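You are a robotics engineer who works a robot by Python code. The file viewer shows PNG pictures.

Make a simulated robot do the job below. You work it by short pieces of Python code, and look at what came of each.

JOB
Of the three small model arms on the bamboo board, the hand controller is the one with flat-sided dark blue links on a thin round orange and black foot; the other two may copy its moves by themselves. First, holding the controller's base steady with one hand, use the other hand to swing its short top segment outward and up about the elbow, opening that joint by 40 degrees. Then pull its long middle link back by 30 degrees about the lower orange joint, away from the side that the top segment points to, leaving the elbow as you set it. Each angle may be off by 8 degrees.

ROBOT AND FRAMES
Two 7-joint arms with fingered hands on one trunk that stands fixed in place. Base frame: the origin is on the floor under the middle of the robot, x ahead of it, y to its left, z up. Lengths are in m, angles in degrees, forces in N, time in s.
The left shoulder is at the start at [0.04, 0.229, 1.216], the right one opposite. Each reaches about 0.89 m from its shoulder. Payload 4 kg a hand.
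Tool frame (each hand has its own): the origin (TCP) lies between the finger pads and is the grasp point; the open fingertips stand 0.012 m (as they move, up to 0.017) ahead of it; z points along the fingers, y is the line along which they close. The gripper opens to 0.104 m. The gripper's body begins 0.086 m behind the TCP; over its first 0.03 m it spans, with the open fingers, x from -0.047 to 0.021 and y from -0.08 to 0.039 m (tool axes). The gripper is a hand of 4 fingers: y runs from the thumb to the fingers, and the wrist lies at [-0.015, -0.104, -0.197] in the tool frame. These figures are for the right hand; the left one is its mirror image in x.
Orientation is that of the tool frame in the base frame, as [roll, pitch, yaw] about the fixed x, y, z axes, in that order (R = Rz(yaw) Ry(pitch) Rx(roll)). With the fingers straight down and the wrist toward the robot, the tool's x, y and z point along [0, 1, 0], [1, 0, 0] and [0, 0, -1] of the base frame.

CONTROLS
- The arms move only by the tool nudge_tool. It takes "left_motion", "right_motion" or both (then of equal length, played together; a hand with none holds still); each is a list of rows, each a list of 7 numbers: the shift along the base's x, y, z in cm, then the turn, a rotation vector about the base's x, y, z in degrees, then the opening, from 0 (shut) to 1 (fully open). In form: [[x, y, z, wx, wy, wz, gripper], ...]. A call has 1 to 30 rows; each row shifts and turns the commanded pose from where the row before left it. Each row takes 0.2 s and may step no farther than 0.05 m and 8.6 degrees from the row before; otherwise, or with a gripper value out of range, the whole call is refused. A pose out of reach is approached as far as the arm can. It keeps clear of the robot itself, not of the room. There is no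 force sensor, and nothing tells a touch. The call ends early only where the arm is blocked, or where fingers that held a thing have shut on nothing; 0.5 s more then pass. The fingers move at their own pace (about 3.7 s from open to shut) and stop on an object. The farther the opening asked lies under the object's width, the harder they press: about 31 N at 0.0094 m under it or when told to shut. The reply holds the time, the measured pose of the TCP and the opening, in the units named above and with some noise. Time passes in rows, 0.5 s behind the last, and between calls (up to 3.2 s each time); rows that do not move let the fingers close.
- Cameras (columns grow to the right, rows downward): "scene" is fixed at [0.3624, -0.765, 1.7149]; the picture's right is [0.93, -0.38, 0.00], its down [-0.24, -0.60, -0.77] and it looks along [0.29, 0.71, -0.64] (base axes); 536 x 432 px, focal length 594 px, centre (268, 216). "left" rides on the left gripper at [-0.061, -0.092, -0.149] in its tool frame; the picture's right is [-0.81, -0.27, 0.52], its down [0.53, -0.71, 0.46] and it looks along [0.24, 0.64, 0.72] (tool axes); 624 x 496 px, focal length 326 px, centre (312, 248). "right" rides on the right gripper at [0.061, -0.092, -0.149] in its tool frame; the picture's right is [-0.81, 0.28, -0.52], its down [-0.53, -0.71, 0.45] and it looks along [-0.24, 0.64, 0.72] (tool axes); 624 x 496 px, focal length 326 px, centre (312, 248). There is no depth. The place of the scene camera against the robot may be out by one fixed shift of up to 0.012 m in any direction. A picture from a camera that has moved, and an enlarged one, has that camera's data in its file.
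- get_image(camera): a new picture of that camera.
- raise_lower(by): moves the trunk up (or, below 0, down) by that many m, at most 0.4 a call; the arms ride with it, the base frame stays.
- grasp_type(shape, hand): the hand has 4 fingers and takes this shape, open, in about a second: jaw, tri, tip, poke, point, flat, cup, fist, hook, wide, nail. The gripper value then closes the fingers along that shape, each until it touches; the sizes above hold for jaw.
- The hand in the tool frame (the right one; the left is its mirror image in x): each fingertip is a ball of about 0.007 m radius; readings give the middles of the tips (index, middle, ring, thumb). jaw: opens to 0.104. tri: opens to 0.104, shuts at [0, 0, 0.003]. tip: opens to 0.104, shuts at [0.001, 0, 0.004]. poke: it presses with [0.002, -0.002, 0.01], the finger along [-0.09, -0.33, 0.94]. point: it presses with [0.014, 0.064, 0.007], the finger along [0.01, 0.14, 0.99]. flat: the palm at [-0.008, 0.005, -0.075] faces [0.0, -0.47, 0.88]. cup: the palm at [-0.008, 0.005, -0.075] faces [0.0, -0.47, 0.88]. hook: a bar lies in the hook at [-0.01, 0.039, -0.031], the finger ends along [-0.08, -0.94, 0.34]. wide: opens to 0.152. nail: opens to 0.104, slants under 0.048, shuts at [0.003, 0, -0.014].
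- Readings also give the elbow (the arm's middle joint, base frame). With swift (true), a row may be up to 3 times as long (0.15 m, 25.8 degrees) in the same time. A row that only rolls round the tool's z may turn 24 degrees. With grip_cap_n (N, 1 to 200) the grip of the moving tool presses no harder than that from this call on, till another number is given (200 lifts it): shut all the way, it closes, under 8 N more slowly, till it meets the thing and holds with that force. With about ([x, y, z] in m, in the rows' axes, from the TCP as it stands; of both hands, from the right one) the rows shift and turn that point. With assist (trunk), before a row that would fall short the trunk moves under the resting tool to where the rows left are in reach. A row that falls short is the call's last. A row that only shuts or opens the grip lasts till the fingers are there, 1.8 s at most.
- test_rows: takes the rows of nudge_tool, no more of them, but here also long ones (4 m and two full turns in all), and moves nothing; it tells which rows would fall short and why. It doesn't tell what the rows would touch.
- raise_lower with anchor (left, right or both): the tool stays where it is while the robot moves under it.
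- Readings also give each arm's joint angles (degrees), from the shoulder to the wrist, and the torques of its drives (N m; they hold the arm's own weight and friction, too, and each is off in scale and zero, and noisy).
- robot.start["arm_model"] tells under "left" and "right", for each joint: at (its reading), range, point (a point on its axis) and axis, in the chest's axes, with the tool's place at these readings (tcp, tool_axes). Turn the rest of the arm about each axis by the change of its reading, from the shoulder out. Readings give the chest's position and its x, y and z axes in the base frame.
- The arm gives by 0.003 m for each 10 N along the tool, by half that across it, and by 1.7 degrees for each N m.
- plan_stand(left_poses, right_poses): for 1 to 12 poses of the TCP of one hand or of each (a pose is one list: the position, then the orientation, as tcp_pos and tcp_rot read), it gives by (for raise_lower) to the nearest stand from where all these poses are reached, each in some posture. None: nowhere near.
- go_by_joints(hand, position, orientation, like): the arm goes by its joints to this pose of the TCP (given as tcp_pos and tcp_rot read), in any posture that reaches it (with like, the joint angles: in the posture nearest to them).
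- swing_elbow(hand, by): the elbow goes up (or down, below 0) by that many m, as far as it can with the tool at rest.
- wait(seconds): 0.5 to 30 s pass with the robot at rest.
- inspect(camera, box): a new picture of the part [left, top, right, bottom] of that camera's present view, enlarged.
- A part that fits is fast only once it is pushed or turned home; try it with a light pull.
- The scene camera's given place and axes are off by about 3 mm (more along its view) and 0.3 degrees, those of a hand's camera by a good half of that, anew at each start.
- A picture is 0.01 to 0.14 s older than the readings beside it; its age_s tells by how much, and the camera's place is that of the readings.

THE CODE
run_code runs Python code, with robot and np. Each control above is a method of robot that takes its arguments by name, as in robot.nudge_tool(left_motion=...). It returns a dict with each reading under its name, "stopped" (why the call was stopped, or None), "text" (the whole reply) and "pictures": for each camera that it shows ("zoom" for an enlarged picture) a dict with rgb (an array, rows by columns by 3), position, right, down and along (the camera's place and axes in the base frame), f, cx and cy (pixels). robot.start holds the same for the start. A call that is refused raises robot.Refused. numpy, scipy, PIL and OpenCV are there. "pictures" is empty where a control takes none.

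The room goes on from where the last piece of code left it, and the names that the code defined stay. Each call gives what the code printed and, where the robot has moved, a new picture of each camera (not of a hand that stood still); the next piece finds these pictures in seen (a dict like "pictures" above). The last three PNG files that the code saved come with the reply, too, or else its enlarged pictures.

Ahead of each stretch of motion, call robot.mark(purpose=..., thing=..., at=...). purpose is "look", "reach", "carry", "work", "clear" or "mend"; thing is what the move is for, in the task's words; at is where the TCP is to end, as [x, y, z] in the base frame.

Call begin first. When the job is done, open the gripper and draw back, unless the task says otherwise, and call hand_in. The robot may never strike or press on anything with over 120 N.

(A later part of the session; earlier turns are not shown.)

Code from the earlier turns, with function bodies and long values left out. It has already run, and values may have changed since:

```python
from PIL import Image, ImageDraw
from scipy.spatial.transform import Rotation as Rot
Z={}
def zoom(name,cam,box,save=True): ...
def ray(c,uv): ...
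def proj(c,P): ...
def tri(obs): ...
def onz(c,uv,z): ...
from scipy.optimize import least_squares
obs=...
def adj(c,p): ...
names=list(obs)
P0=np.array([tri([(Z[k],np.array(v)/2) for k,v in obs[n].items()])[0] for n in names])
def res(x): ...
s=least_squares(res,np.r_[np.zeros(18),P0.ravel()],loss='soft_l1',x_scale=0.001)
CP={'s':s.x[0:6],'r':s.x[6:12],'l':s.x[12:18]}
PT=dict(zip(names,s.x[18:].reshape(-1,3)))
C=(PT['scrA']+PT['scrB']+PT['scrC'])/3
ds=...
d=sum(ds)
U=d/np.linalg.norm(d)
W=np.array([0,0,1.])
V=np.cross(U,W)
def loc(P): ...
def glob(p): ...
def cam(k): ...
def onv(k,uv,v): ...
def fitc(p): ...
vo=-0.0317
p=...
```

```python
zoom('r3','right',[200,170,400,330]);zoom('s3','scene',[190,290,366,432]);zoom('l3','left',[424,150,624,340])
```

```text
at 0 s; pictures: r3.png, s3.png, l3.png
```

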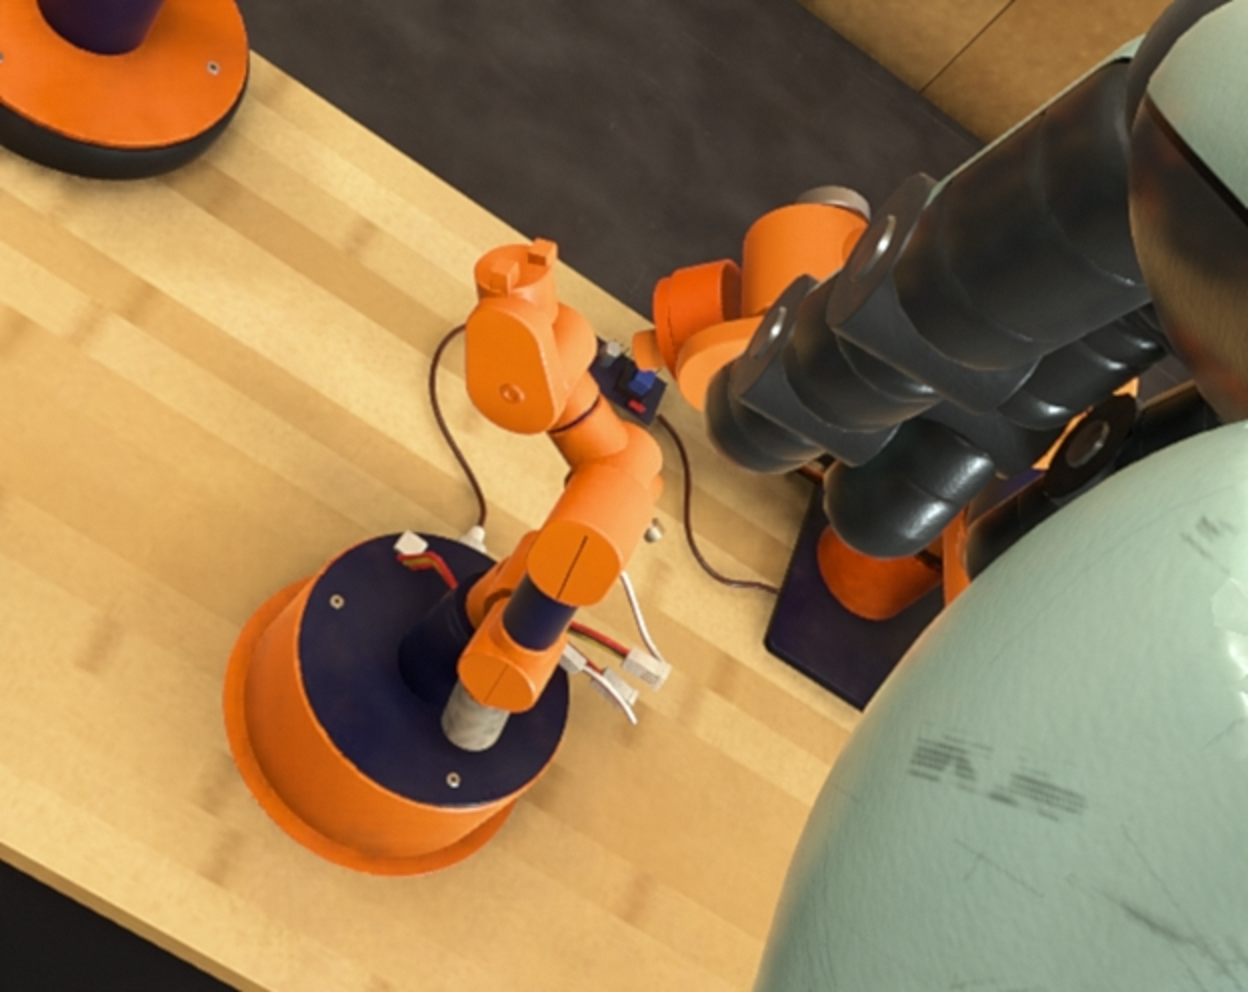

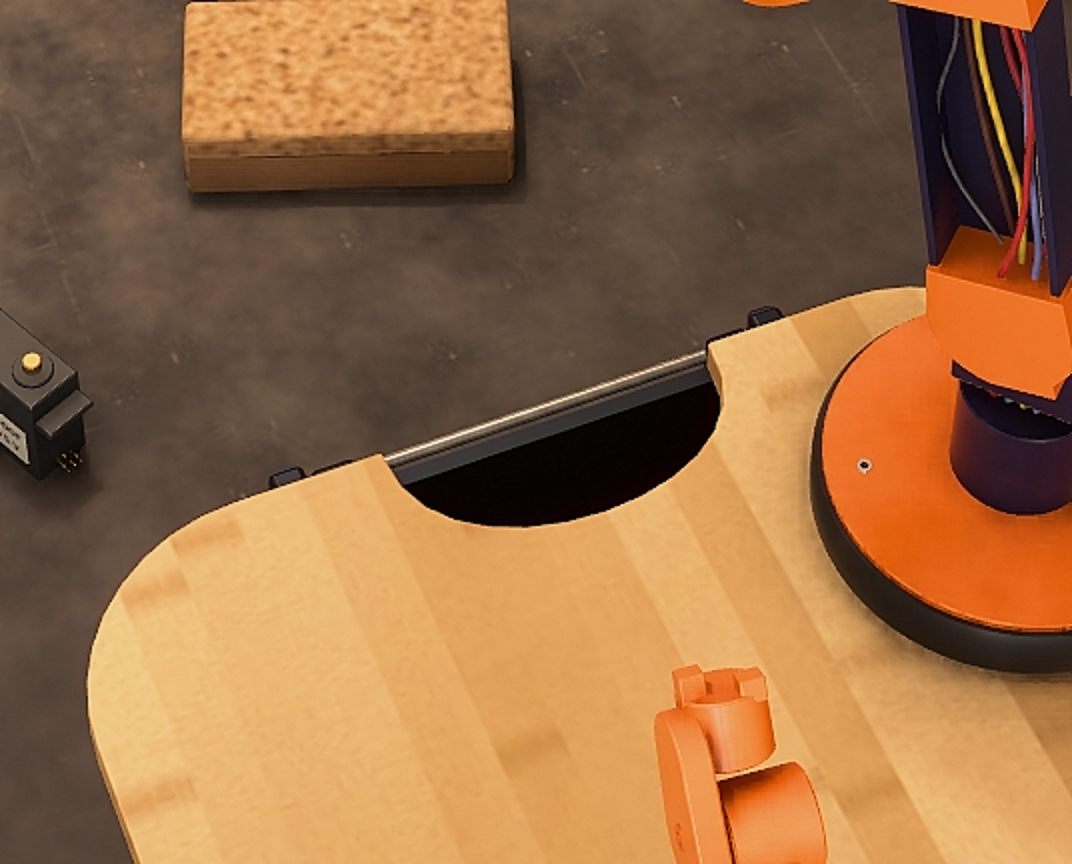

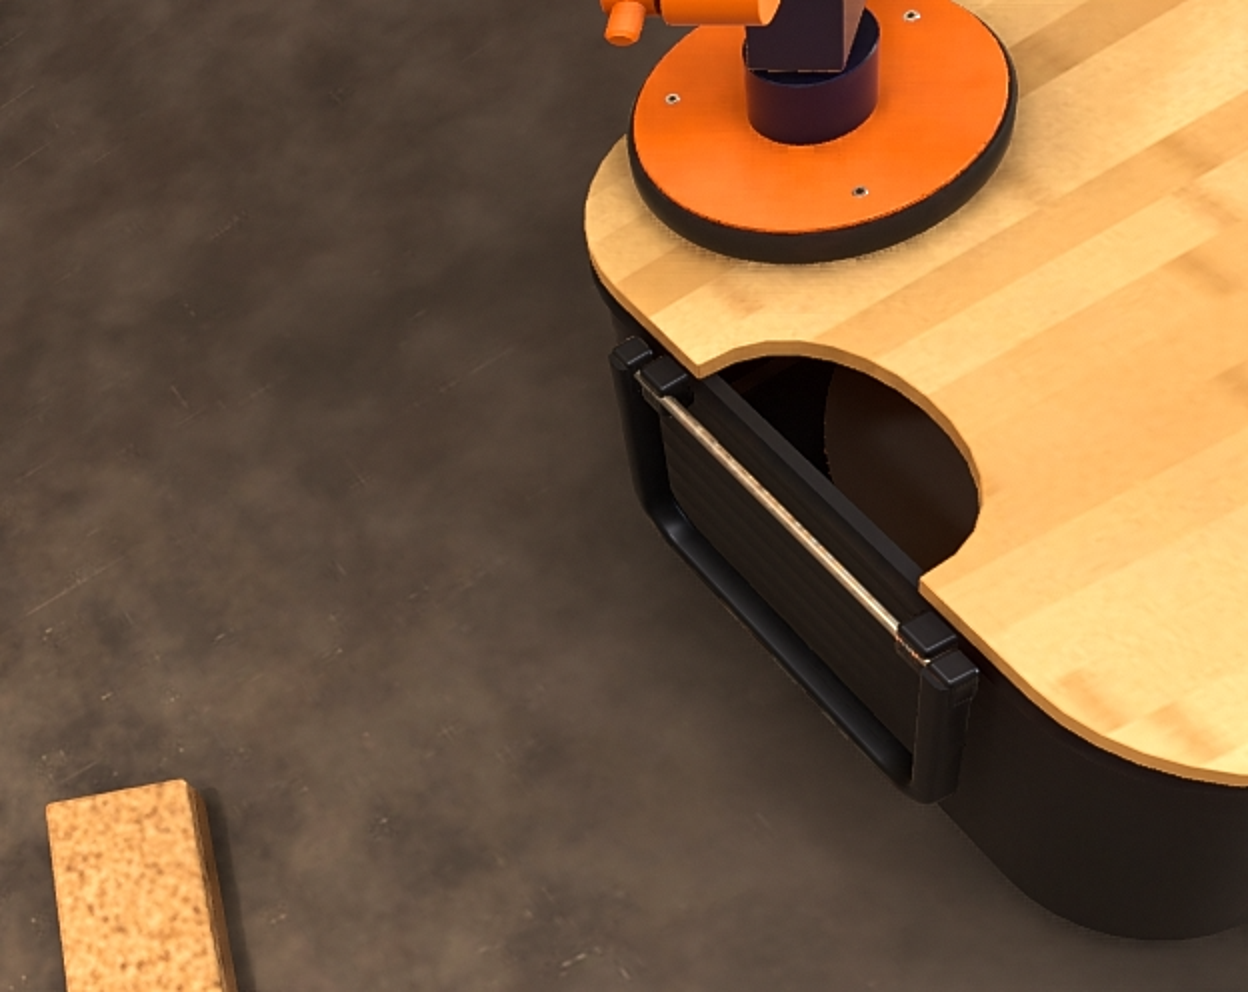

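```python
def T(o): 
    P,e=tri([(cam(k),np.array(v)/(1 if 'start' in k else 2)) for k,v in o.items()]);return P,[x.tolist() for x in e]
print('notch far',T({'s3':(709,345),'l3':(697,366)}))
print('notch near',T({'s3':(382,454),'l3':(920,579)}))
print('arm2 jaw1',T({'s3':(688,673),'r3':(505,270)}))
print('arm2 jaw2',T({'s3':(752,675),'r3':(543,247)}))
print('arm2 screw',T({'s3':(682,836),'r3':(512,393)}))
print('cork',T({'s3':(512,133),'l3':(183,779)}),T({'s3':(512,180),'l3':(203,812)}))
zb=0.974
for q in [(225,700),(370,873),(515,810)]: print('arm2 base',onz(cam('r3'),np.array(q)/2,zb))
for q in [(768,645),(860,708),(815,490),(660,415),(250,50),(640,310),(0,845),(280,990)]: print('arm3 plate/board',onz(cam('r3'),np.array(q)/2,zb))
print('lamp base',T({'scene_start':(398,213),'right_start':(110,27)}))
print('socket',T({'scene_start':(481,192),'right_start':(186,9),'left_start':(314,154)}))
print('lamp knee',T({'scene_start':(432,123),'left_start':(260,164)}))
for z in (1.1,1.15,1.2,1.25): print('lamp head',onz(cam('scene_start'),(325,110),z))
for z in (1.05,1.1,1.15,1.2): print('arm3 top',onz(cam('r3'),(400,125),z),'tip',onz(cam('r3'),(320,175),z),'arm2 elbow',onz(cam('r3'),(287,283),z))
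print(robot.start['text'])
```

```text
notch far (array([ 0.6407, -0.249 ,  0.9683]), [[-0.1, 0.2], [-0.1, -0.1]])
notch near (array([ 0.551 , -0.249 ,  0.9688]), [[-0.2, 0.2], [-0.1, -0.2]])
arm2 jaw1 (array([ 0.5398, -0.4391,  1.1505]), [[-0.5, 1.3], [-0.1, -1.1]])
arm2 jaw2 (array([ 0.5502, -0.4439,  1.1513]), [[-0.1, 0.4], [-0.1, -0.2]])
arm2 screw (array([ 0.5318, -0.4559,  1.1288]), [[-0.2, 0.6], [-0.1, -0.4]])
cork (array([ 0.6739, -0.0409,  0.8147]), [[0.5, -0.3], [0.3, 0.4]]) (array([ 0.6724, -0.0388,  0.7869]), [[-3.1, 2.4], [-2.0, -2.4]])
arm2 base [ 0.5219 -0.4541  0.974 ]
arm2 base [ 0.4996 -0.509   0.974 ]
arm2 base [ 0.5382 -0.5392  0.974 ]
arm3 plate/board [ 0.6367 -0.5961  0.974 ]
arm3 plate/board [ 0.6355 -0.6335  0.974 ]
arm3 plate/board [ 0.7042 -0.5946  0.974 ]
arm3 plate/board [ 0.6931 -0.534   0.974 ]
arm3 plate/board [ 0.7254 -0.3628  0.974 ]
arm3 plate/board [ 0.7279 -0.5134  0.974 ]
arm3 plate/board [ 0.4579 -0.4236  0.974 ]
arm3 plate/board [ 0.4599 -0.5004  0.974 ]
lamp base (array([1.0601, 0.1253, 0.8242]), [[-0.0, -0.7], [0.3, 0.8]])
socket (array([ 1.1675, -0.0005,  0.939 ]), [[-1.1, 1.4], [0.7, 0.1], [-1.1, -0.4]])
lamp knee (array([1.0994, 0.1168, 1.061 ]), [[-0.4, 1.0], [-0.7, -0.5]])
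lamp head [0.8837 0.1944 1.1   ]
lamp head [0.8418 0.1166 1.15  ]
lamp head [0.7999 0.0388 1.2   ]
lamp head [ 0.758  -0.0389  1.25  ]
arm3 top [ 0.7124 -0.5323  1.05  ] tip [ 0.6391 -0.4987  1.05  ] arm2 elbow [ 0.5627 -0.5057  1.05  ]
arm3 top [ 0.6549 -0.5148  1.1   ] tip [ 0.5908 -0.4854  1.1   ] arm2 elbow [ 0.524  -0.4915  1.1   ]
arm3 top [ 0.5974 -0.4973  1.15  ] tip [ 0.5425 -0.4721  1.15  ] arm2 elbow [ 0.4853 -0.4773  1.15  ]
arm3 top [ 0.5399 -0.4797  1.2   ] tip [ 0.4942 -0.4588  1.2   ] arm2 elbow [ 0.4466 -0.4631  1.2   ]
time_s: 0.0
left_tcp_pos: [0.4534, -0.0194, 1.3536]
left_tcp_rot: [-179.9, -0.1, 90.0]
left_opening: 0.1036
left_shape: jaw
left_fingertips: [[-0.0061, 0.0583, 0.0028], [0.0108, 0.059, 0.0039], [0.0276, 0.0598, 0.0003], [-0.0002, -0.0585, 0.0019]]
left_joint angles: [138.6, 15.7, -88.5, 91.8, 100.6, -94.1, 76.5]
left_joint torques: [16.29, 1.41, 5.61, -3.64, -0.68, 0.19, -0.05]
left_elbow: [0.2652, 0.2908, 1.4714]
right_tcp_pos: [0.347, -0.4541, 1.2987]
right_tcp_rot: [-180.0, 0.2, 90.0]
right_opening: 0.1036
right_shape: jaw
right_fingertips: [[0.006, 0.0584, 0.002], [-0.0114, 0.0591, 0.0033], [-0.027, 0.0585, -0.0003], [0.0002, -0.0589, 0.002]]
right_joint angles: [45.0, 99.3, 5.6, 113.2, 103.6, -98.1, 23.8]
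right_joint torques: [3.4, 11.41, 7.75, -2.16, -0.26, 0.76, 0.05]
right_elbow: [0.0214, -0.5652, 1.277]
trunk travel left (down, up): [-0.421, 0.086]
chest position: [0.0167, -0.0009, 1.2151]
chest axes: [[0.9999, -0.0002, -0.0133], [0.0002, 1.0, 0.0], [0.0133, 0.0, 0.9999]]
at 0 s; pictures: none, as the robot has not moved
```

```python
def RM(rpy): return Rot.from_euler('xyz',rpy,degrees=True).as_matrix()
st=robot.start
def gridov(name,hand,st,x=0.0):
    c=cam(name);im=Image.open(name+'.png').convert('RGB');d=ImageDraw.Draw(im)
    R=RM(st[hand+'_tcp_rot']);p=np.array(st[hand+'_tcp_pos'])
    for y in np.arange(-0.12,0.101,0.02):
        for z in np.arange(-0.2,0.021,0.02):
            u,v=proj(c,p+R@np.array([x,y,z]))*2;d.ellipse([u-2,v-2,u+2,v+2],fill='red' if abs(y)<1e-6 or abs(z)<1e-6 or abs(z+0.1)<1e-6 else 'yellow')
    for t in st[hand+'_fingertips']:
        u,v=proj(c,p+R@np.array(t))*2;d.ellipse([u-4,v-4,u+4,v+4],fill='cyan')
    im.save(name+'.png')
zoom('sR','scene',[0,255,220,432]);gridov('sR','right',st,-0.01)
zoom('sL','scene',[0,0,190,120]);gridov('sL','left',st)
zb=0.9686
for q in [(186,668),(140,715),(110,770),(99,830),(108,890),(135,950),(165,990)]: 
    p=onz(cam('l2'),np.array(q)/2,zb)-C;print(p,np.hypot(*p[:2]),np.degrees(np.arctan2(p[1],p[0])))
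for q in [(828,615),(985,855)]:
    p=onz(cam('s2'),np.array(q)/2,zb)-C;print(p,np.hypot(*p[:2]),np.degrees(np.arctan2(p[1],p[0])))
print(T({'s3':(765,314),'l3':(631,349)}),T({'s3':(286,475),'l3':(955,668)}))
```

```text
[ 0.039   0.0348 -0.0195] 0.05224280734961226 41.75298398485875
[ 0.0359  0.0447 -0.0195] 0.05730780551293964 51.22673676752085
[ 0.0299  0.0538 -0.0195] 0.0615806612415997 60.974659328552534
[ 0.0212  0.0616 -0.0195] 0.06512272986347074 70.97937248716815
[ 0.0108  0.0671 -0.0195] 0.06800455253159404 80.89253324395078
[-0.0012  0.0708 -0.0195] 0.0708078989333022 90.94677977463996
[-0.0101  0.072  -0.0195] 0.07267685006177053 97.9509369017928
[ 0.0419 -0.0287 -0.0195] 0.05077699879880705 -34.4472888255667
[ 0.0415 -0.0738 -0.0195] 0.08469809395932522 -60.63279118809845
(array([ 0.6608, -0.2409,  0.9618]), [[-0.0, 0.1], [-0.0, -0.1]]) (array([ 0.5281, -0.2411,  0.9618]), [[-0.4, 0.3], [-0.3, -0.3]])
at 0 s; pictures: sR.png, sL.png
```

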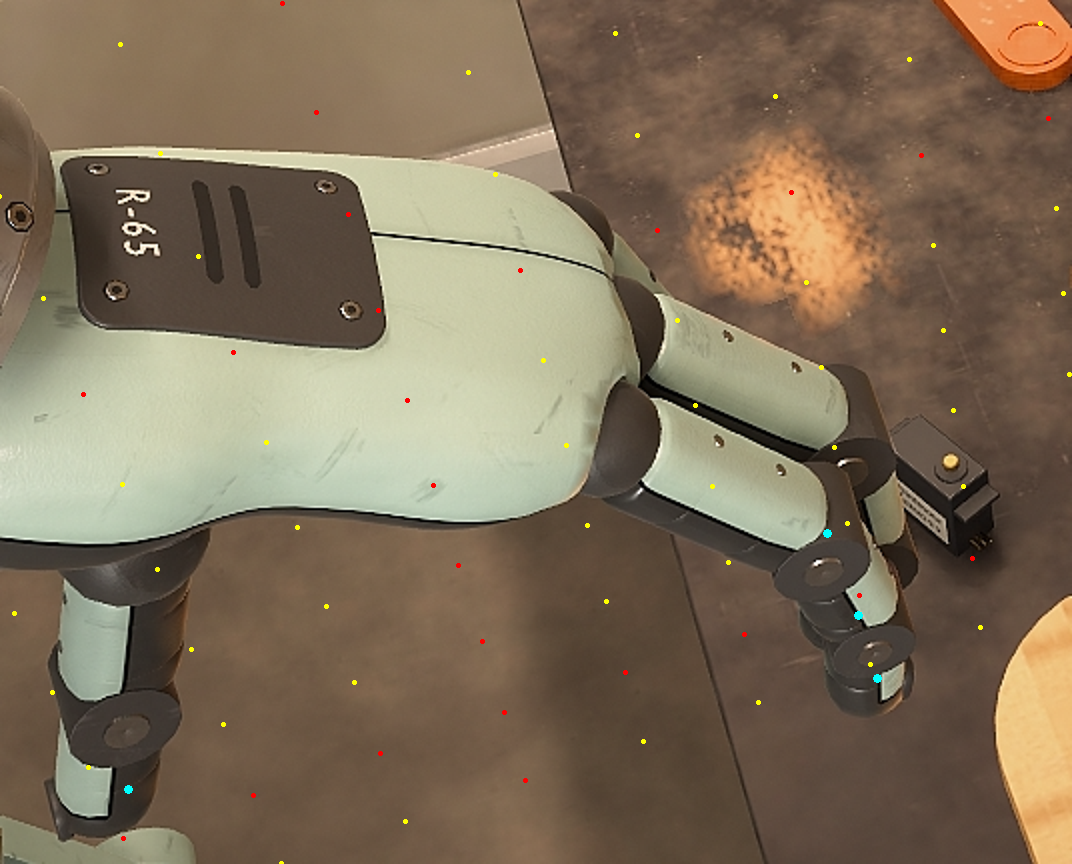

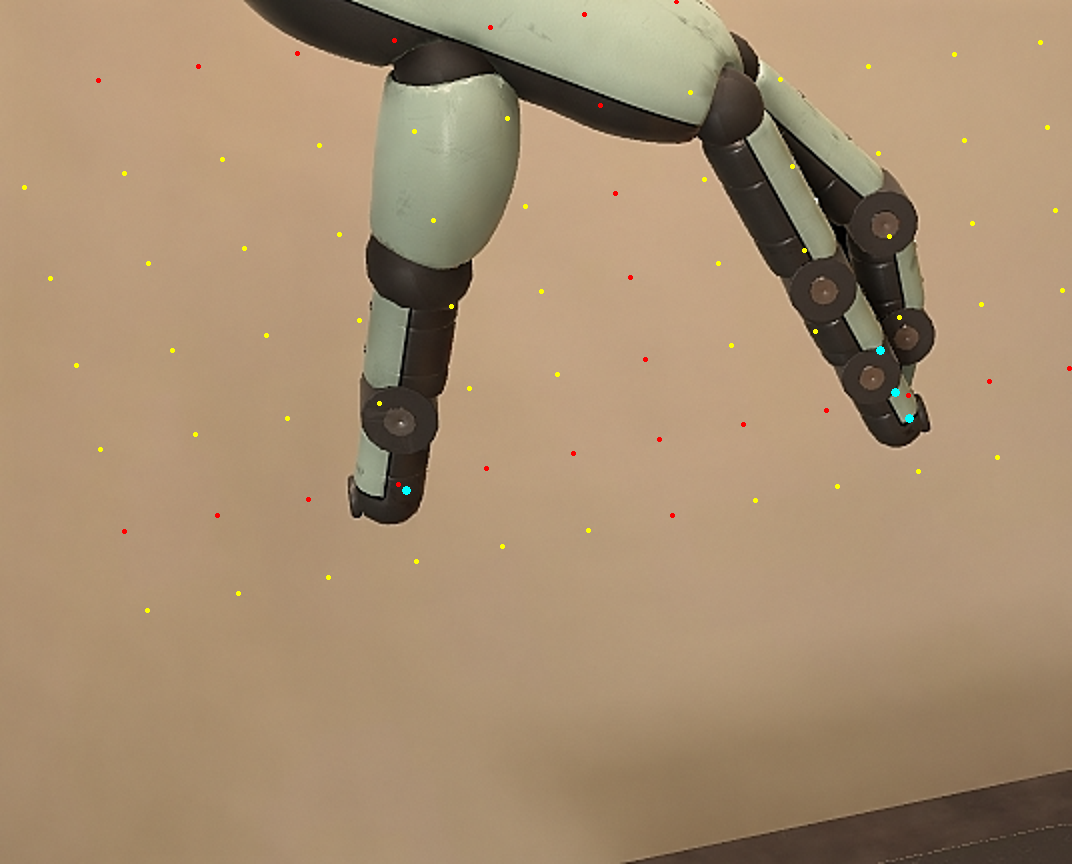

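```python
def tipw(st,h,i): return np.array(st[h+'_tcp_pos'])+RM(st[h+'_tcp_rot'])@np.array(st[h+'_fingertips'][i])
known=[('sL',tipw(st,'left',3),(390,491)),('sL',tipw(st,'left',0),(895,419)),('sR',tipw(st,'right',3),(107,789)),('sR',tipw(st,'right',2),(863,680))]
def res2(x):
    r=list(res(x))
    for k,P,v in known: r+=list((proj(adj(Z[k],x[0:6]),P)-np.array(v)/2)/2.5)
    return np.array(r)
s=least_squares(res2,s.x,loss='soft_l1',x_scale=0.001)
CP={'s':s.x[0:6],'r':s.x[6:12],'l':s.x[12:18]};print(CP,res2(s.x)[-8:])
PT=dict(zip(names,s.x[18:].reshape(-1,3)))
C=(PT['scrA']+PT['scrB']+PT['scrC'])/3
ds=[PT['lo_fo']-PT['lo_bo'],PT['el_fo']-PT['el_bo'],PT['ped_fo']-PT['ped_bo'],PT['wr_uo']-PT['eb_tbo'],PT['wr_ui']-PT['eb_tbi']]
d=sum(ds);d[2]=0;U=d/np.linalg.norm(d);V=np.cross(U,W);print(C,U)
for n in names: print(n,np.round(loc(PT[n])*1000,1))
AM=st['arm_model']
def fk(h,q,chest=None):
    m=AM[h];R=np.eye(3);t=np.zeros(3);pts=[]
    for i in range(7):
        p=np.array(m['point'][i]);a=np.array(m['axis'][i]);a=a/np.linalg.norm(a)
        pts.append(R@p+t)
        Ri=Rot.from_rotvec(a*np.radians(q[i]-m['at'][i])).as_matrix()
        t=t+R@(p-Ri@p);R=R@Ri
    tcp=R@np.array(m['tcp'])+t;Rt=R@np.array(m['tool_axes']).T
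    cp=np.array((chest or st)['chest position']);cR=np.array((chest or st)['chest axes']).T
    return cR@tcp+cp,cR@Rt,np.array(pts)@cR.T+cp
for h in('left','right'):
    p,R,pts=fk(h,st[h+'_joint angles']);print(p,st[h+'_tcp_pos']);print(R);print(pts, R.T@(pts[5]-p))
for e in (2,5,10,15,20,30,40):
    q=list(st['left_joint angles']);q[3]=e;pts=fk('left',q)[2];print(e,np.linalg.norm(pts[5]-pts[1]))
```

```text
{'s': array([ 0.0074,  0.0002,  0.0011,  0.0034, -0.0004, -0.0019]), 'r': array([ 0.0012, -0.0005, -0.0012, -0.0019, -0.0005, -0.0001]), 'l': array([ 0.0018,  0.0003,  0.0007,  0.0005, -0.0012, -0.    ])} [ 0.4006 -0.0912  0.1579 -0.1904  0.6136  0.4154 -0.4025 -0.26  ]
[ 0.6922 -0.3214  0.9866] [-0.6551  0.7556  0.    ]
scrA [ 32.5 -19.3  -0.1]
scrB [-33.  -18.5   0.1]
scrC [ 0.5 37.7  0. ]
lo_fo [ 19.3 -31.9  94.7]
lo_bo [-11.7 -32.2 100.6]
lo_fi [ 18.9 -13.8  94. ]
el_fo [ 34.8 -31.6 174. ]
el_bo [  3.9 -32.1 180.2]
el_fi [ 35.1 -13.3 174.4]
wr_uo [ 71.  -11.1 173.1]
wr_lo [ 52.4 -11.4 148.4]
wr_ui [ 71.3   8.  173. ]
btn1 [ 85.1  15.8 165.7]
btn2 [ 96.7  15.5 147.1]
eb_tbo [ 15.8 -10.9 209.4]
eb_tbi [ 15.7   8.  209.8]
blue_ei [ 39.9   6.7 198.3]
blue_eo [ 40.   -9.  198.4]
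ped_fo [ 16.1 -11.5  35.6]
ped_bo [-14.7 -11.1  34.9]
ped_fi [15.6 11.8 34.6]
[ 0.4351 -0.0217  1.3595] [0.4534, -0.0194, 1.3536]
[[ 0.0015  0.9999  0.0129]
 [ 1.     -0.0014  0.0018]
 [ 0.0018  0.0129 -0.9999]]
[[ 0.0405  0.1571  1.2155]
 [ 0.0406  0.228   1.2155]
 [ 0.1064  0.256   1.2901]
 [ 0.2647  0.292   1.4709]
 [ 0.2983  0.2013  1.513 ]
 [ 0.3281 -0.0069  1.5554]
 [ 0.3618 -0.0069  1.5119]] [ 0.015  -0.1045 -0.1973]
[ 0.3303 -0.4551  1.3044] [0.347, -0.4541, 1.2987]
[[-0.0016  0.9999  0.0132]
 [ 1.      0.0017 -0.0039]
 [-0.0039  0.0131 -0.9999]]
[[ 0.0405 -0.1588  1.2155]
 [ 0.0405 -0.2298  1.2155]
 [ 0.0286 -0.3317  1.2273]
 [ 0.0204 -0.5692  1.2784]
 [ 0.0883 -0.556   1.3579]
 [ 0.2233 -0.4694  1.5004]
 [ 0.257  -0.4696  1.4569]] [-0.015  -0.1045 -0.1973]
2 0.6610025750517164
5 0.6620664100577196
10 0.6628328525623642
15 0.6623399642280503
20 0.6605886903075412
30 0.6533268044534185
40 0.6411027941810116
at 0 s; pictures: none, as the robot has not moved
```

```python
cp0=np.array(st['chest position']);cR0=np.array(st['chest axes']).T
def fk2(h,q,dz=0):
    p,R,pts=fk(h,q)
    f=lambda P:(P+np.array([0,0,dz]))@cR0.T
    return f(p),cR0@R,f(pts)
for h in('left','right'): print(fk2(h,st[h+'_joint angles'])[0],st[h+'_tcp_pos'])
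def ik(h,p,R,q0,dz=0,w=0.00003):
    rg=np.array(AM[h]['range']);q0=np.clip(np.array(q0,float),rg[:,0]+1,rg[:,1]-1)
    def r(q):
        a,b,_=fk2(h,q,dz);return np.r_[a-p,0.2*Rot.from_matrix(b@R.T).as_rotvec(),w*(q-q0)]
    s=least_squares(r,q0,bounds=(rg[:,0],rg[:,1]));return s.x,np.linalg.norm(s.fun[:6])
def hand_spheres(h,op):
    t=op/2+0.007;k=t-0.059
    ch={'thumb':[((0,-.032,-.098),.014),((0,-.040+.2*k,-.073),.017),((0,-.047+.45*k,-.048),.012),((0,-.057+.82*k,-.015),.009),((0,-t,.002),.0075)],
    'index':[((.013,.027,-.072),.010),((.010,.046+.4*k,-.030),.009),((.008,.054+.75*k,-.009),.008),((.006,t,.003),.007)],
    'middle':[((-.011,.03,-.072),.010),((-.011,.06+.4*k,-.038),.009),((-.011,.065+.75*k,-.011),.008),((-.011,t,.004),.007)],
    'ring':[((-.035,.027,-.076),.010),((-.032,.055+.4*k,-.04),.009),((-.03,.061+.75*k,-.014),.008),((-.028,t,0),.007)],
    'palmA':[((.005,.015,-.088),.017),((.003,-.06,-.138),.019)],
    'palmB':[((-.030,.015,-.088),.017),((-.028,-.06,-.138),.019)],
    'palmC':[((-.013,.015,-.088),.018),((-.013,-.06,-.138),.02)],
    'wrist':[((-.015,-.08,-.165),.04),((-.015,-.104,-.197),.045)],
    'cam':[((.061,-.092,-.149),.02),((.064,-.105,-.163),.025)]}
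    out=[];lab=[]
    for n,c in ch.items():
        for (a,ra),(b,rb) in zip(c[:-1],c[1:]):
            m=max(2,int(np.linalg.norm(np.subtract(a,b))/.006))
            for f in np.linspace(0,1,m): out.append(np.r_[np.array(a)*(1-f)+np.array(b)*f,ra*(1-f)+rb*f]);lab.append(n)
    out=np.array(out)
    if h=='left': out[:,0]*=-1
    return out,np.array(lab)
def hs(h,p,R,op):
    S,l=hand_spheres(h,op);return S[:,:3]@R.T+p,S[:,3],l
def leftpose(az,inc,roll,back=0.0,zt=-0.008):
    a=np.radians(az);y=np.array([np.cos(a),np.sin(a),0]);z=np.array([np.sin(a),-np.cos(a),0]);R=np.c_[np.cross(y,z),y,z]
    R=R@Rot.from_euler('y',inc,degrees=True).as_matrix()
    R=Rot.from_rotvec(z*np.radians(roll)).as_matrix()@R
    th=R@np.array([0,-.057,.002]);fi=R@np.array([.02,.057,.002]);m=(th+fi)/2
    p=C-m-z*back;p[2]=C[2]+zt-th[2]
    return p,R
def rpy(R): return Rot.from_matrix(R).as_euler('xyz',degrees=True)
for az,inc,roll in[(22,25,9),(22,30,9),(22,35,9),(30,30,9),(30,35,9),(35,35,9),(30,40,9)]:
    p,R=leftpose(az,inc,roll,0.003)
    P,r,l=hs('left',p,R,.1)
    wr=p+R@np.array([.015,-.104,-.197]);sh=fk2('left',st['left_joint angles'])[2][1]
    print(az,inc,roll,p,np.round(rpy(R)),'wrist',wr,np.linalg.norm(wr-sh),np.linalg.norm((wr-sh)[:2]))
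    print('   ',{n:round(1000*((P[:,2]-r)[l==n].min()-C[2]+.0195)) for n in dict.fromkeys(l.tolist())})
    print('   ',robot.plan_stand(left_poses=[list(p)+list(rpy(R))])['text'])
```

```text
[ 0.4532 -0.0218  1.3535] [0.4534, -0.0194, 1.3536]
[ 0.3475 -0.4551  1.2999] [0.347, -0.4541, 1.2987]
22 25 9 [ 0.6906 -0.3215  0.9883] [159.  64.  93.] wrist [ 0.516  -0.1926  1.0409] 0.6465737254733249 0.6227304308651584
    {'thumb': 4, 'index': 27, 'middle': 12, 'ring': -2, 'palmA': 48, 'palmB': 16, 'palmC': 31, 'wrist': 24, 'cam': 104}
    by: None
22 30 9 [ 0.6909 -0.3222  0.9885] [162.  59.  97.] wrist [ 0.5166 -0.2006  1.0567] 0.6481806871874664 0.6285884740913797
    {'thumb': 4, 'index': 27, 'middle': 12, 'ring': -1, 'palmA': 54, 'palmB': 25, 'palmC': 38, 'wrist': 38, 'cam': 113}
    by: None
22 35 9 [ 0.6913 -0.323   0.9886] [165.  54.  99.] wrist [ 0.5178 -0.2098  1.0718] 0.6516364643573124 0.6357513451162019
    {'thumb': 4, 'index': 27, 'middle': 12, 'ring': 1, 'palmA': 61, 'palmB': 32, 'palmC': 45, 'wrist': 50, 'cam': 121}
    by: None
30 30 9 [ 0.6911 -0.3224  0.9885] [162.  59. 105.] wrist [ 0.5015 -0.2262  1.0567] 0.6550522185927893 0.6356718301144455
    {'thumb': 4, 'index': 27, 'middle': 12, 'ring': -1, 'palmA': 54, 'palmB': 25, 'palmC': 38, 'wrist': 38, 'cam': 113}
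    by: None
30 35 9 [ 0.6915 -0.3231  0.9886] [165.  54. 107.] wrist [ 0.5039 -0.2351  1.0718] 0.6594790765943845 0.6437874987934632
    {'thumb': 4, 'index': 27, 'middle': 12, 'ring': 1, 'palmA': 61, 'palmB': 32, 'palmC': 45, 'wrist': 50, 'cam': 121}
    by: None
35 35 9 [ 0.6917 -0.3232  0.9886] [165.  54. 112.] wrist [ 0.4971 -0.2519  1.0718] 0.6668283166397097 0.6513138222159194
    {'thumb': 4, 'index': 27, 'middle': 12, 'ring': 1, 'palmA': 61, 'palmB': 32, 'palmC': 45, 'wrist': 50, 'cam': 121}
    by: None
30 40 9 [ 0.692  -0.3238  0.9888] [166.  49. 109.] wrist [ 0.5072 -0.2451  1.0862] 0.6657332026621746 0.6531914382731514
    {'thumb': 4, 'index': 26, 'middle': 13, 'ring': 2, 'palmA': 67, 'palmB': 40, 'palmC': 52, 'wrist': 63, 'cam': 128}
    by: None
at 0 s; pictures: scene
```

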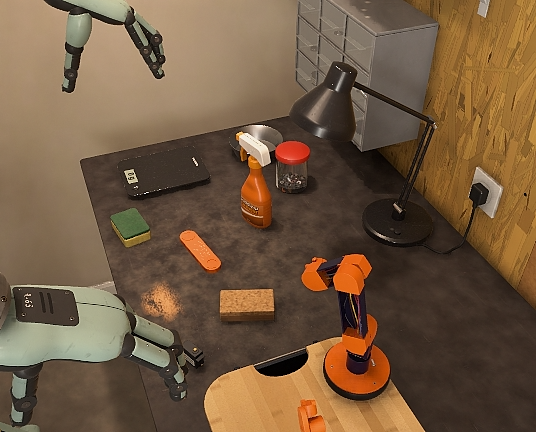

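```python
qL0=[85,-15,-90,30,90,0,0]
for back in (0.003,0.012,0.02):
  for az in (0,10,20):
    for inc in (20,28):
        p,R=leftpose(az,inc,8,back)
        out=[]
        for dz in (0,-0.08,-0.16):
            q,e=ik('left',p,R,qL0,dz);out.append((np.round(q).tolist(),round(e*1000,1)))
        print(back,az,inc,robot.plan_stand(left_poses=[list(p)+list(rpy(R))])['text'],out)
```

```text
0.003 0 20 by: None [([67.0, -23.0, -69.0, 22.0, 135.0, -6.0, -11.0], np.float64(1.6)), ([66.0, -20.0, -54.0, 38.0, 50.0, -16.0, 62.0], np.float64(0.2)), ([74.0, -17.0, -57.0, 43.0, 46.0, -23.0, 75.0], np.float64(0.2))]
0.003 0 28 by: None [([68.0, -23.0, -70.0, 25.0, 63.0, -10.0, 58.0], np.float64(0.4)), ([71.0, -19.0, -61.0, 39.0, 42.0, -22.0, 75.0], np.float64(0.2)), ([82.0, -17.0, -69.0, 42.0, 50.0, -26.0, 83.0], np.float64(0.1))]
0.003 10 20 by: None [([72.0, -20.0, -97.0, 34.0, 158.0, 16.0, -3.0], np.float64(0.1)), ([97.0, -23.0, -138.0, 43.0, 164.0, 20.0, 45.0], np.float64(11.5)), ([65.0, -23.0, -42.0, 50.0, 11.0, -33.0, 90.0], np.float64(0.1))]
0.003 10 28 by: None [([77.0, -23.0, -111.0, 29.0, 164.0, 14.0, 4.0], np.float64(17.3)), ([64.0, -23.0, -50.0, 45.0, 8.0, -32.0, 94.0], np.float64(0.1)), ([75.0, -20.0, -58.0, 48.0, 19.0, -38.0, 99.0], np.float64(0.1))]
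0.003 20 20 by: None [([65.0, -22.0, -80.0, 36.0, 158.0, 28.0, -22.0], np.float64(0.1)), ([60.0, -23.0, -54.0, 48.0, 164.0, 33.0, -57.0], np.float64(0.6)), ([108.0, -23.0, -143.0, 48.0, 164.0, 18.0, 59.0], np.float64(49.1))]
0.003 20 28 by: None [([61.0, -23.0, -67.0, 40.0, 164.0, 33.0, -47.0], np.float64(6.6)), ([60.0, -23.0, -56.0, 50.0, 164.0, 40.0, -60.0], np.float64(16.7)), ([77.0, -22.0, -64.0, 48.0, 8.0, -47.0, 118.0], np.float64(0.1))]
0.012 0 20 by: None [([65.0, -21.0, -66.0, 27.0, 110.0, -6.0, 10.0], np.float64(0.1)), ([65.0, -18.0, -52.0, 41.0, 47.0, -18.0, 63.0], np.float64(0.2)), ([73.0, -16.0, -55.0, 46.0, 45.0, -24.0, 75.0], np.float64(0.1))]
0.012 0 28 by: None [([64.0, -21.0, -59.0, 31.0, 50.0, -14.0, 60.0], np.float64(0.3)), ([69.0, -17.0, -59.0, 42.0, 40.0, -24.0, 74.0], np.float64(0.2)), ([80.0, -15.0, -67.0, 45.0, 48.0, -28.0, 83.0], np.float64(0.1))]
0.012 10 20 by: -0.2 [([73.0, -17.0, -99.0, 39.0, 160.0, 18.0, -3.0], np.float64(0.1)), ([100.0, -23.0, -142.0, 47.0, 164.0, 22.0, 51.0], np.float64(11.0)), ([63.0, -23.0, -40.0, 53.0, 11.0, -34.0, 87.0], np.float64(0.1))]
0.012 10 28 by: None [([57.0, -23.0, -49.0, 40.0, 1.0, -23.0, 95.0], np.float64(0.2)), ([61.0, -22.0, -46.0, 49.0, 7.0, -34.0, 90.0], np.float64(0.1)), ([73.0, -19.0, -56.0, 51.0, 18.0, -40.0, 98.0], np.float64(0.1))]
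0.012 20 20 by: -0.2 [([65.0, -19.0, -83.0, 42.0, 160.0, 31.0, -22.0], np.float64(0.1)), ([57.0, -22.0, -50.0, 52.0, 164.0, 34.0, -62.0], np.float64(0.3)), ([61.0, -23.0, -48.0, 57.0, 164.0, 41.0, -63.0], np.float64(15.6))]
0.012 20 28 by: None [([59.0, -23.0, -61.0, 42.0, 164.0, 34.0, -54.0], np.float64(0.7)), ([58.0, -23.0, -52.0, 53.0, 164.0, 41.0, -65.0], np.float64(13.3)), ([75.0, -20.0, -61.0, 52.0, 6.0, -49.0, 115.0], np.float64(0.1))]
0.02 0 20 by: None [([67.0, -17.0, -75.0, 31.0, 110.0, -3.0, 20.0], np.float64(0.0)), ([63.0, -17.0, -51.0, 44.0, 46.0, -19.0, 63.0], np.float64(0.2)), ([72.0, -15.0, -54.0, 49.0, 44.0, -26.0, 75.0], np.float64(0.1))]
0.02 0 28 by: None [([62.0, -19.0, -56.0, 35.0, 45.0, -16.0, 60.0], np.float64(0.2)), ([68.0, -16.0, -58.0, 45.0, 39.0, -25.0, 74.0], np.float64(0.1)), ([79.0, -14.0, -65.0, 47.0, 46.0, -29.0, 83.0], np.float64(0.1))]
0.02 10 20 by: -0.2 [([74.0, -15.0, -100.0, 42.0, 161.0, 20.0, -2.0], np.float64(0.1)), ([53.0, -23.0, -37.0, 52.0, 7.0, -27.0, 81.0], np.float64(0.1)), ([61.0, -22.0, -38.0, 56.0, 11.0, -36.0, 85.0], np.float64(0.1))]
0.02 10 28 by: -0.2 [([53.0, -23.0, -43.0, 44.0, 2.0, -24.0, 87.0], np.float64(0.2)), ([59.0, -21.0, -45.0, 52.0, 7.0, -35.0, 88.0], np.float64(0.1)), ([72.0, -17.0, -55.0, 54.0, 18.0, -41.0, 97.0], np.float64(0.1))]
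0.02 20 20 by: -0.2 [([66.0, -17.0, -84.0, 46.0, 162.0, 33.0, -21.0], np.float64(0.1)), ([54.0, -22.0, -47.0, 55.0, 164.0, 35.0, -67.0], np.float64(0.3)), ([112.0, -23.0, -147.0, 53.0, 164.0, 19.0, 65.0], np.float64(47.3))]
0.02 20 28 by: -0.1 [([57.0, -22.0, -59.0, 46.0, 164.0, 35.0, -58.0], np.float64(0.2)), ([56.0, -23.0, -49.0, 55.0, 164.0, 43.0, -69.0], np.float64(11.1)), ([73.0, -19.0, -59.0, 56.0, 5.0, -50.0, 113.0], np.float64(0.1))]
at 0 s; pictures: scene
```

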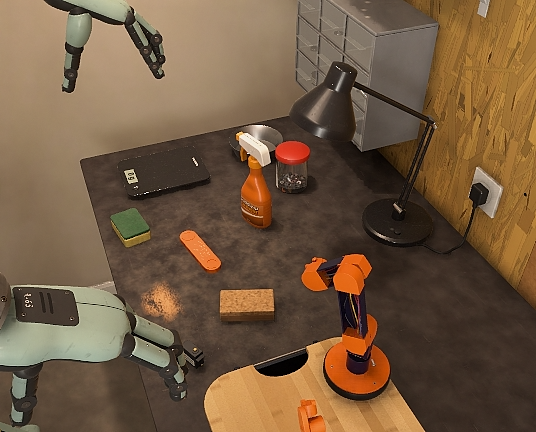

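```python
def pose(r,h): return np.array(r[h+'_tcp_pos']),RM(r[h+'_tcp_rot'])
def row(a,b,g): return [float(x) for x in np.r_[(b[0]-a[0])*100,np.degrees(Rot.from_matrix(b[1]@a[1].T).as_rotvec()),g]]
L0=pose(st,'left');R0=pose(st,'right')
for a in [(15,24,8,0.003),(15,24,8,0.012),(20,28,8,0.02)]:
    g=leftpose(*a);pre=(g[0]-0.09*g[1][:,2],g[1])
    print(a,robot.test_rows(left_motion=[row(L0,pre,1),row(pre,g,1)])['text'])
SH=np.array([0.0007,0.0828]);EL=np.array([0.0228,0.1925])
def d2(a): a=np.radians(a);return np.array([np.cos(a),np.sin(a)])
def g2(p,v): return glob([p[0],v,p[1]])
def v2(p): return p[0]*U+p[1]*W
def toppose(ang,s=0.058,v=-0.006,tilt=0,flip=False):
    y=v2(d2(ang-90))*(-1 if flip else 1);z=V;R=np.c_[np.cross(y,z),y,z]@Rot.from_euler('y',tilt,degrees=True).as_matrix()
    return g2(EL+s*d2(ang),v),R
def linkpose(ang,t=0.085,v=-0.025,tilt=25):
    y=v2(d2(ang+90));z=V;R=np.c_[np.cross(y,z),y,z]@Rot.from_euler('y',-tilt,degrees=True).as_matrix()
    return g2(SH+t*d2(ang),v),R
seq=[R0,toppose(-38,v=-0.07),toppose(-38),toppose(2),toppose(2,v=-0.07),linkpose(79,v=-0.07),linkpose(79),linkpose(109)]
q=st['right_joint angles']
for a in seq[1:]:
    q,e=ik('right',*a,q,-0.1);print(a[0],a[1][:,2],np.round(q),round(e,4),fk2('right',q,-0.1)[2][[3,5]].ravel())
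rows=[row(a,b,.5) for a,b in zip(seq[:-1],seq[1:])];print(np.round(rows,1))
print(robot.test_rows(right_motion=rows)['text'])
```

```text
(15, 24, 8, 0.003) left hand would fall short: row 2 (row 2: joint 2 at its end (1 is at the shoulder); short by 0.004 m and 0.0 degrees; the last pose is in reach with the trunk moved by -0.05 m; with assist the robot looks for a place from which the rows are in reach)
left fingertips at the last pose, as now bent (base frame): [[0.745, -0.312, 1.0], [0.746, -0.305, 0.984], [0.746, -0.294, 0.971], [0.633, -0.339, 0.978]]
(15, 24, 8, 0.012) every row is in reach
left fingertips at the last pose, as now bent (base frame): [[0.742, -0.303, 1.0], [0.744, -0.296, 0.984], [0.744, -0.285, 0.971], [0.63, -0.33, 0.978]]
(20, 28, 8, 0.02) every row is in reach
left fingertips at the last pose, as now bent (base frame): [[0.738, -0.292, 1.0], [0.739, -0.284, 0.985], [0.737, -0.272, 0.972], [0.629, -0.328, 0.979]]
[ 0.5945 -0.3155  1.1434] [0.7556 0.6551 0.    ] [ 43.  42.   3. 119.  54. -91. 145.] 0.0001 [ 0.2497 -0.4596  0.9446  0.3956 -0.3872  1.2165]
[ 0.6428 -0.2736  1.1434] [0.7556 0.6551 0.    ] [ 50.  35.  -6. 112.  46. -89. 146.] 0.0 [ 0.2887 -0.4266  0.9525  0.4439 -0.3452  1.2165]
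[ 0.6348 -0.2643  1.1811] [0.7556 0.6551 0.    ] [  63.   28.   -1.   97.   64. -108.  171.] 0.0 [ 0.3383 -0.3931  1.0019  0.4783 -0.3849  1.2861]
[ 0.5865 -0.3063  1.1811] [0.7556 0.6551 0.    ] [  59.   33.    7.  104.   70. -113.  172.] 0.0 [ 0.3157 -0.4202  0.9906  0.43   -0.4268  1.2861]
[ 0.6283 -0.3545  1.1528] [ 0.7376  0.5328 -0.4149] [ 45.  59. -14. 116.  38. -64. 100.] 0.0 [ 0.2041 -0.5212  1.0031  0.4125 -0.3881  1.2014]
[ 0.6623 -0.325   1.1528] [ 0.7376  0.5328 -0.4149] [ 51.  51. -20. 112.  32. -67.  99.] 0.0 [ 0.2459 -0.4925  0.9957  0.4465 -0.3587  1.2014]
[ 0.691  -0.3582  1.1497] [ 0.5947  0.6976 -0.3996] [ 62.  46. -17.  92.  52. -80.  99.] 0.0 [ 0.2861 -0.47    1.0222  0.5013 -0.4219  1.2498]
[[ 24.7  13.9 -15.5 100.3   2.4 -77.4   0.5]
 [  4.8   4.2   0.    0.    0.    0.    0.5]
 [ -0.8   0.9   3.8  30.2  26.2   0.    0.5]
 [ -4.8  -4.2   0.    0.    0.    0.    0.5]
 [  4.2  -4.8  -2.8 -90.7 -49.8  18.6   0.5]
 [  3.4   2.9   0.    0.    0.    0.    0.5]
 [  2.9  -3.3  -0.3  22.7  19.7   0.    0.5]]
every row is in reach
right fingertips at the last pose, as now bent (base frame): [[0.73, -0.398, 1.136], [0.723, -0.399, 1.121], [0.712, -0.402, 1.108], [0.654, -0.315, 1.169]]
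at 0 s; pictures: scene
```

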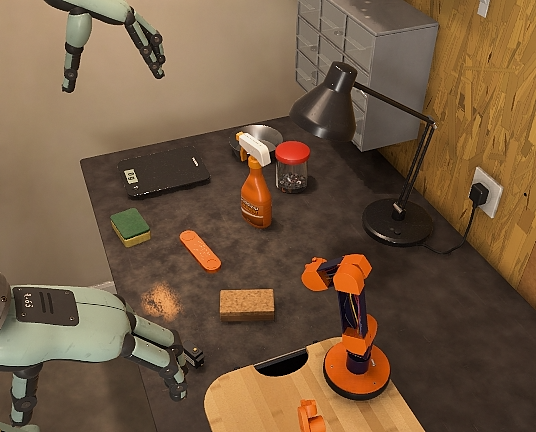

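```python
def up(a,dz): return (a[0]+np.array([0,0,dz]),a[1])
def ok(**k): 
    t=robot.test_rows(**k)['text'];return t.startswith('every'),t.split('\n')[0]
for dz in (0,0.05,0.1,0.15):
    o=[]
    for az,inc in((10,24),(18,24),(25,24),(18,30)):
        best=None
        for b in (0.018,0.012,0.006,0.0,-0.006,-0.012):
            g=up(leftpose(az,inc,8,b),dz);pre=(g[0]-0.09*g[1][:,2],g[1])
            k,t=ok(left_motion=[row(L0,pre,1),row(pre,g,1)])
            if not k:break
            best=b
        o.append((az,inc,best))
    print(dz,o,t)
    for tilt in (0,15):
        seq=[R0]+[up(a,dz) for a in [toppose(-38,v=-0.07,tilt=tilt),toppose(-38,tilt=tilt),toppose(2,tilt=tilt),toppose(10,tilt=tilt),toppose(5,v=-0.07,tilt=tilt),linkpose(79,v=-0.07),linkpose(79),linkpose(114)]]
        print('   right',tilt,ok(right_motion=[row(a,b,.5) for a,b in zip(seq[:-1],seq[1:])]),toppose(2,tilt=tilt)[1][:,2])
```

```text
0 [(10, 24, 0.006), (18, 24, 0.006), (25, 24, 0.018), (18, 30, 0.012)] left hand would fall short: row 2 (row 2: joint 2 at its end (1 is at the shoulder); short by 0.006 m and 0.0 degrees; the last pose is in reach with the trunk moved by -0.05 m; with assist the robot looks for a place from which the rows are in reach)
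   right 0 (True, 'every row is in reach') [0.7556 0.6551 0.    ]
   right 15 (True, 'every row is in reach') [ 0.8993  0.4373 -0.009 ]
0.05 [(10, 24, -0.006), (18, 24, 0.0), (25, 24, 0.006), (18, 30, 0.0)] left hand would fall short: row 2 (row 2: joint 2 at its end (1 is at the shoulder); short by 0.009 m and 0.0 degrees; no clear posture reaches the last pose from here; with assist the robot looks for a place from which the rows are in reach)
   right 0 (True, 'every row is in reach') [0.7556 0.6551 0.    ]
   right 15 (False, 'right hand would fall short: row 4, 5 (row 4: joint 6, 7 at its end (1 is at the shoulder); short by 0.005 m and 4.0 degrees; another posture of the arm reaches the last pose; with assist the robot looks for a place from which the rows are in reach)') [ 0.8993  0.4373 -0.009 ]
0.1 [(10, 24, -0.012), (18, 24, -0.006), (25, 24, 0.0), (18, 30, 0.0)] left hand would fall short: row 2 (row 2: joint 2 at its end (1 is at the shoulder); short by 0.005 m and 0.0 degrees; no clear posture reaches the last pose from here; with assist the robot looks for a place from which the rows are in reach)
   right 0 (True, 'every row is in reach') [0.7556 0.6551 0.    ]
   right 15 (False, 'right hand would fall short: row 4, 5, 6 (row 4: joint 6, 7 at its end (1 is at the shoulder); short by 0.01 m and 9.0 degrees; another posture of the arm reaches the last pose; with assist the robot looks for a place from which the rows are in reach)') [ 0.8993  0.4373 -0.009 ]
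0.15 [(10, 24, -0.012), (18, 24, -0.012), (25, 24, 0.0), (18, 30, -0.006)] left hand would fall short: row 2 (row 2: joint 2 at its end (1 is at the shoulder); short by 0.009 m and 0.0 degrees; no clear posture reaches the last pose from here; with assist the robot looks for a place from which the rows are in reach)
   right 0 (True, 'every row is in reach') [0.7556 0.6551 0.    ]
   right 15 (False, 'right hand would fall short: row 1, 2, 3 (row 1: joint 2, 5 at its end (1 is at the shoulder); short by 0.016 m and 8.0 degrees; another posture of the arm reaches the last pose; with assist the robot looks for a place from which the rows are in reach)') [ 0.8993  0.4373 -0.009 ]
at 0 s; pictures: scene
```

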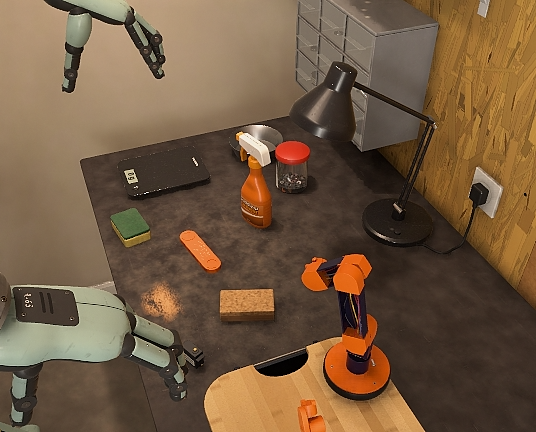

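```python
def sdbox(p,lo,hi):
    lo=np.array(lo);hi=np.array(hi);q=np.abs(p-(lo+hi)/2)-(hi-lo)/2
    return np.linalg.norm(np.maximum(q,0),axis=1)+np.minimum(q.max(1),0)
def sdcap(p,a,b,r):
    a=np.array(a);b=np.array(b);t=np.clip((p-a)@(b-a)/((b-a)@(b-a)),0,1);return np.linalg.norm(p-a-t[:,None]*(b-a),axis=1)-r
ARM2=[((.55,-.492,.97),(.55,-.492,.975),.05),((.54,-.495,1.0),(.525,-.49,1.11),.025),((.525,-.49,1.11),(.546,-.445,1.138),.018)]
ARM3=[((.68,-.63,1.0),(.66,-.58,1.15),.04),((.66,-.58,1.15),(.61,-.5,1.1),.035)]
def sdf(P,a1,a2):
    p=loc(P);rr=np.hypot(p[:,0],p[:,1]);o={}
    o['foot']=sdbox(np.c_[rr,p[:,2]],(-1,-.0195),(.05,0))
    o['ped']=sdbox(p,(-.0175,-.016,0),(.0175,.016,.1))
    o['toggle']=sdcap(p,(-.0216,.0119,0),(-.0216,.0119,.014),.004)
    q=p[:,[0,2]]-SH;o['link']=sdbox(np.c_[q@d2(a1),q@d2(a1+90),p[:,1]],(-.018,-.016,-.032),(.128,.016,-.0135))
    el=SH+np.linalg.norm(EL-SH)*d2(a1);q=p[:,[0,2]]-el
    o['top']=sdbox(np.c_[q@d2(a2),q@d2(a2+90),p[:,1]],(-.017,-.0165,-.011),(.082,.0165,.008))
    o['knob']=sdbox(np.c_[np.linalg.norm(q-.065*d2(a2),axis=1),p[:,1]],(-1,.009),(.023,.022))
    o['board']=sdbox(P,(.457,-.75,.78),(C[0]+.042,C[1]+.072,C[2]-.0195))
    o['arm2']=np.min([sdcap(P,*c) for c in ARM2],0);o['arm3']=np.min([sdcap(P,*c) for c in ARM3],0)
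    return o
def clear(h,poses,ops,a1=78.6,a2=-38.3,other=None):
    out={}
    for i,(a,op) in enumerate(zip(poses,ops)):
        P,r,l=hs(h,*a,op);o=sdf(P,a1[i] if np.ndim(a1) else a1,a2[i] if np.ndim(a2) else a2)
        if other is not None:
            Q,rq,_=hs(*other);o['hand']=(np.linalg.norm(P[:,None]-Q[None],axis=2)-rq).min(1)
        for k,v in o.items():
            j=np.argmin(v-r);d=round(float((v-r)[j])*1000)
            if k not in out or d<out[k][0]: out[k]=(d,str(l[j]),i)
    return out
def ease(n): t=np.linspace(0,1,n+1);return t*t*(3-2*t)
def bez(a,b,c1,c2,n,r0=0.0,r1=1.0):
    rv=Rot.from_matrix(b[1]@a[1].T).as_rotvec();out=[]
    for i,t in enumerate(ease(n)):
        p=(1-t)**3*a[0]+3*t*(1-t)**2*c1+3*t*t*(1-t)*c2+t**3*b[0]
        f=np.clip((i/n-r0)/(r1-r0),0,1);f=f*f*(3-2*f)
        out.append((p,Rot.from_rotvec(rv*f).as_matrix()@a[1]))
    return out
def line(a,b,n): return bez(a,b,(2*a[0]+b[0])/3,(a[0]+2*b[0])/3,n)
def rows(ps,g):
    g=np.broadcast_to(g,len(ps)-1);return [row(a,b,x) for a,b,x in zip(ps[:-1],ps[1:],g)]
def mx(rs): rs=np.array(rs);return np.linalg.norm(rs[:,:3],axis=1).max(),np.linalg.norm(rs[:,3:6],axis=1).max()
LG=leftpose(16,25,9,0.005);LP=(LG[0]-0.06*LG[1][:,2],LG[1])
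L1=up(L0,-.06);R1=up(R0,-.06)
def lpath(L1): return bez(L1,LP,L1[0]+np.array([.06,-.02,-.09]),LP[0]-0.16*LG[1][:,2],24,0,0.9)
RP=toppose(-38.3,v=-0.055)
def rpath(R1): return bez(R1,RP,R1[0]+np.array([.06,.06,0]),RP[0]-0.07*V+.02*U+.015*W,24)
lp=lpath(L1);rp=rpath(R1)
print(mx(rows(lp,1)),mx(rows(rp,1)))
print('L path',clear('left',lp,[.14]*25))
print('L in',clear('left',line(LP,LG,6),[.13]*7))
print('L grip',clear('left',[LG],[.095]))
print('R path',clear('right',rp,np.linspace(.104,.056,25),other=('left',*LP,.13)))
print('R pre/L in',clear('left',line(LP,LG,6),[.13]*7,other=('right',*RP,.056))['hand'])
print('both',min(clear('left',[a],[.14],other=('right',*b,.07))['hand'] for a,b in zip(lp,rp)))
print('R in',clear('right',line(RP,toppose(-38.3),6),[.052]*7,other=('left',*LG,.1)))
an=np.linspace(-38.3,1.7,9)
print('R turn',clear('right',[toppose(a) for a in an],[.033]*9,a2=an,other=('left',*LG,.1)))
print(robot.test_rows(left_motion=rows([L0]+[up(a,.06) for a in lp[1:]],1),right_motion=rows([R0]+[up(a,.06) for a in rp[1:]],.55))['text'])
```

```text
(np.float64(2.9260165484964187), np.float64(4.58777624292237)) (np.float64(2.224943017778958), np.float64(7.891893643928103))
L path {'foot': (35, 'thumb', 24), 'ped': (57, 'index', 24), 'toggle': (77, 'index', 24), 'link': (71, 'thumb', 24), 'top': (71, 'index', 24), 'knob': (63, 'index', 23), 'board': (26, 'thumb', 24), 'arm2': (151, 'thumb', 24), 'arm3': (189, 'thumb', 24)}
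L in {'foot': (-8, 'thumb', 6), 'ped': (18, 'thumb', 6), 'toggle': (34, 'index', 6), 'link': (54, 'thumb', 6), 'top': (63, 'cam', 6), 'knob': (61, 'palmA', 2), 'board': (2, 'thumb', 6), 'arm2': (110, 'thumb', 6), 'arm3': (160, 'thumb', 6)}
L grip {'foot': (-3, 'middle', 0), 'ped': (20, 'index', 0), 'toggle': (23, 'index', 0), 'link': (55, 'index', 0), 'top': (63, 'cam', 0), 'knob': (66, 'palmA', 0), 'board': (2, 'ring', 0), 'arm2': (122, 'thumb', 0), 'arm3': (163, 'thumb', 0)}
R path {'foot': (105, 'ring', 23), 'ped': (47, 'index', 24), 'toggle': (132, 'middle', 23), 'link': (18, 'index', 23), 'top': (37, 'middle', 24), 'knob': (54, 'middle', 24), 'board': (112, 'ring', 23), 'arm2': (16, 'middle', 15), 'arm3': (83, 'middle', 16), 'hand': (77, 'ring', 24)}
R pre/L in (53, 'cam', 6)
both (74, 'thumb', 0)
R in {'foot': (97, 'ring', 6), 'ped': (26, 'middle', 6), 'toggle': (114, 'middle', 6), 'link': (2, 'index', 6), 'top': (9, 'thumb', 5), 'knob': (8, 'middle', 6), 'board': (112, 'ring', 0), 'arm2': (37, 'palmA', 0), 'arm3': (91, 'index', 0), 'hand': (43, 'palmB', 6)}
R turn {'foot': (101, 'ring', 0), 'ped': (31, 'middle', 0), 'toggle': (120, 'middle', 0), 'link': (4, 'index', 0), 'top': (-1, 'thumb', 0), 'knob': (4, 'middle', 0), 'board': (115, 'ring', 0), 'arm2': (72, 'palmA', 0), 'arm3': (112, 'palmA', 0), 'hand': (26, 'ring', 5)}
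every row is in reach
left fingertips at the last pose, as now bent (base frame): [[0.725, -0.258, 1.087], [0.727, -0.251, 1.071], [0.727, -0.24, 1.058], [0.614, -0.287, 1.064]]
right fingertips at the last pose, as now bent (base frame): [[0.633, -0.335, 1.163], [0.625, -0.325, 1.151], [0.614, -0.317, 1.141], [0.582, -0.277, 1.251]]
at 0 s; pictures: scene
```

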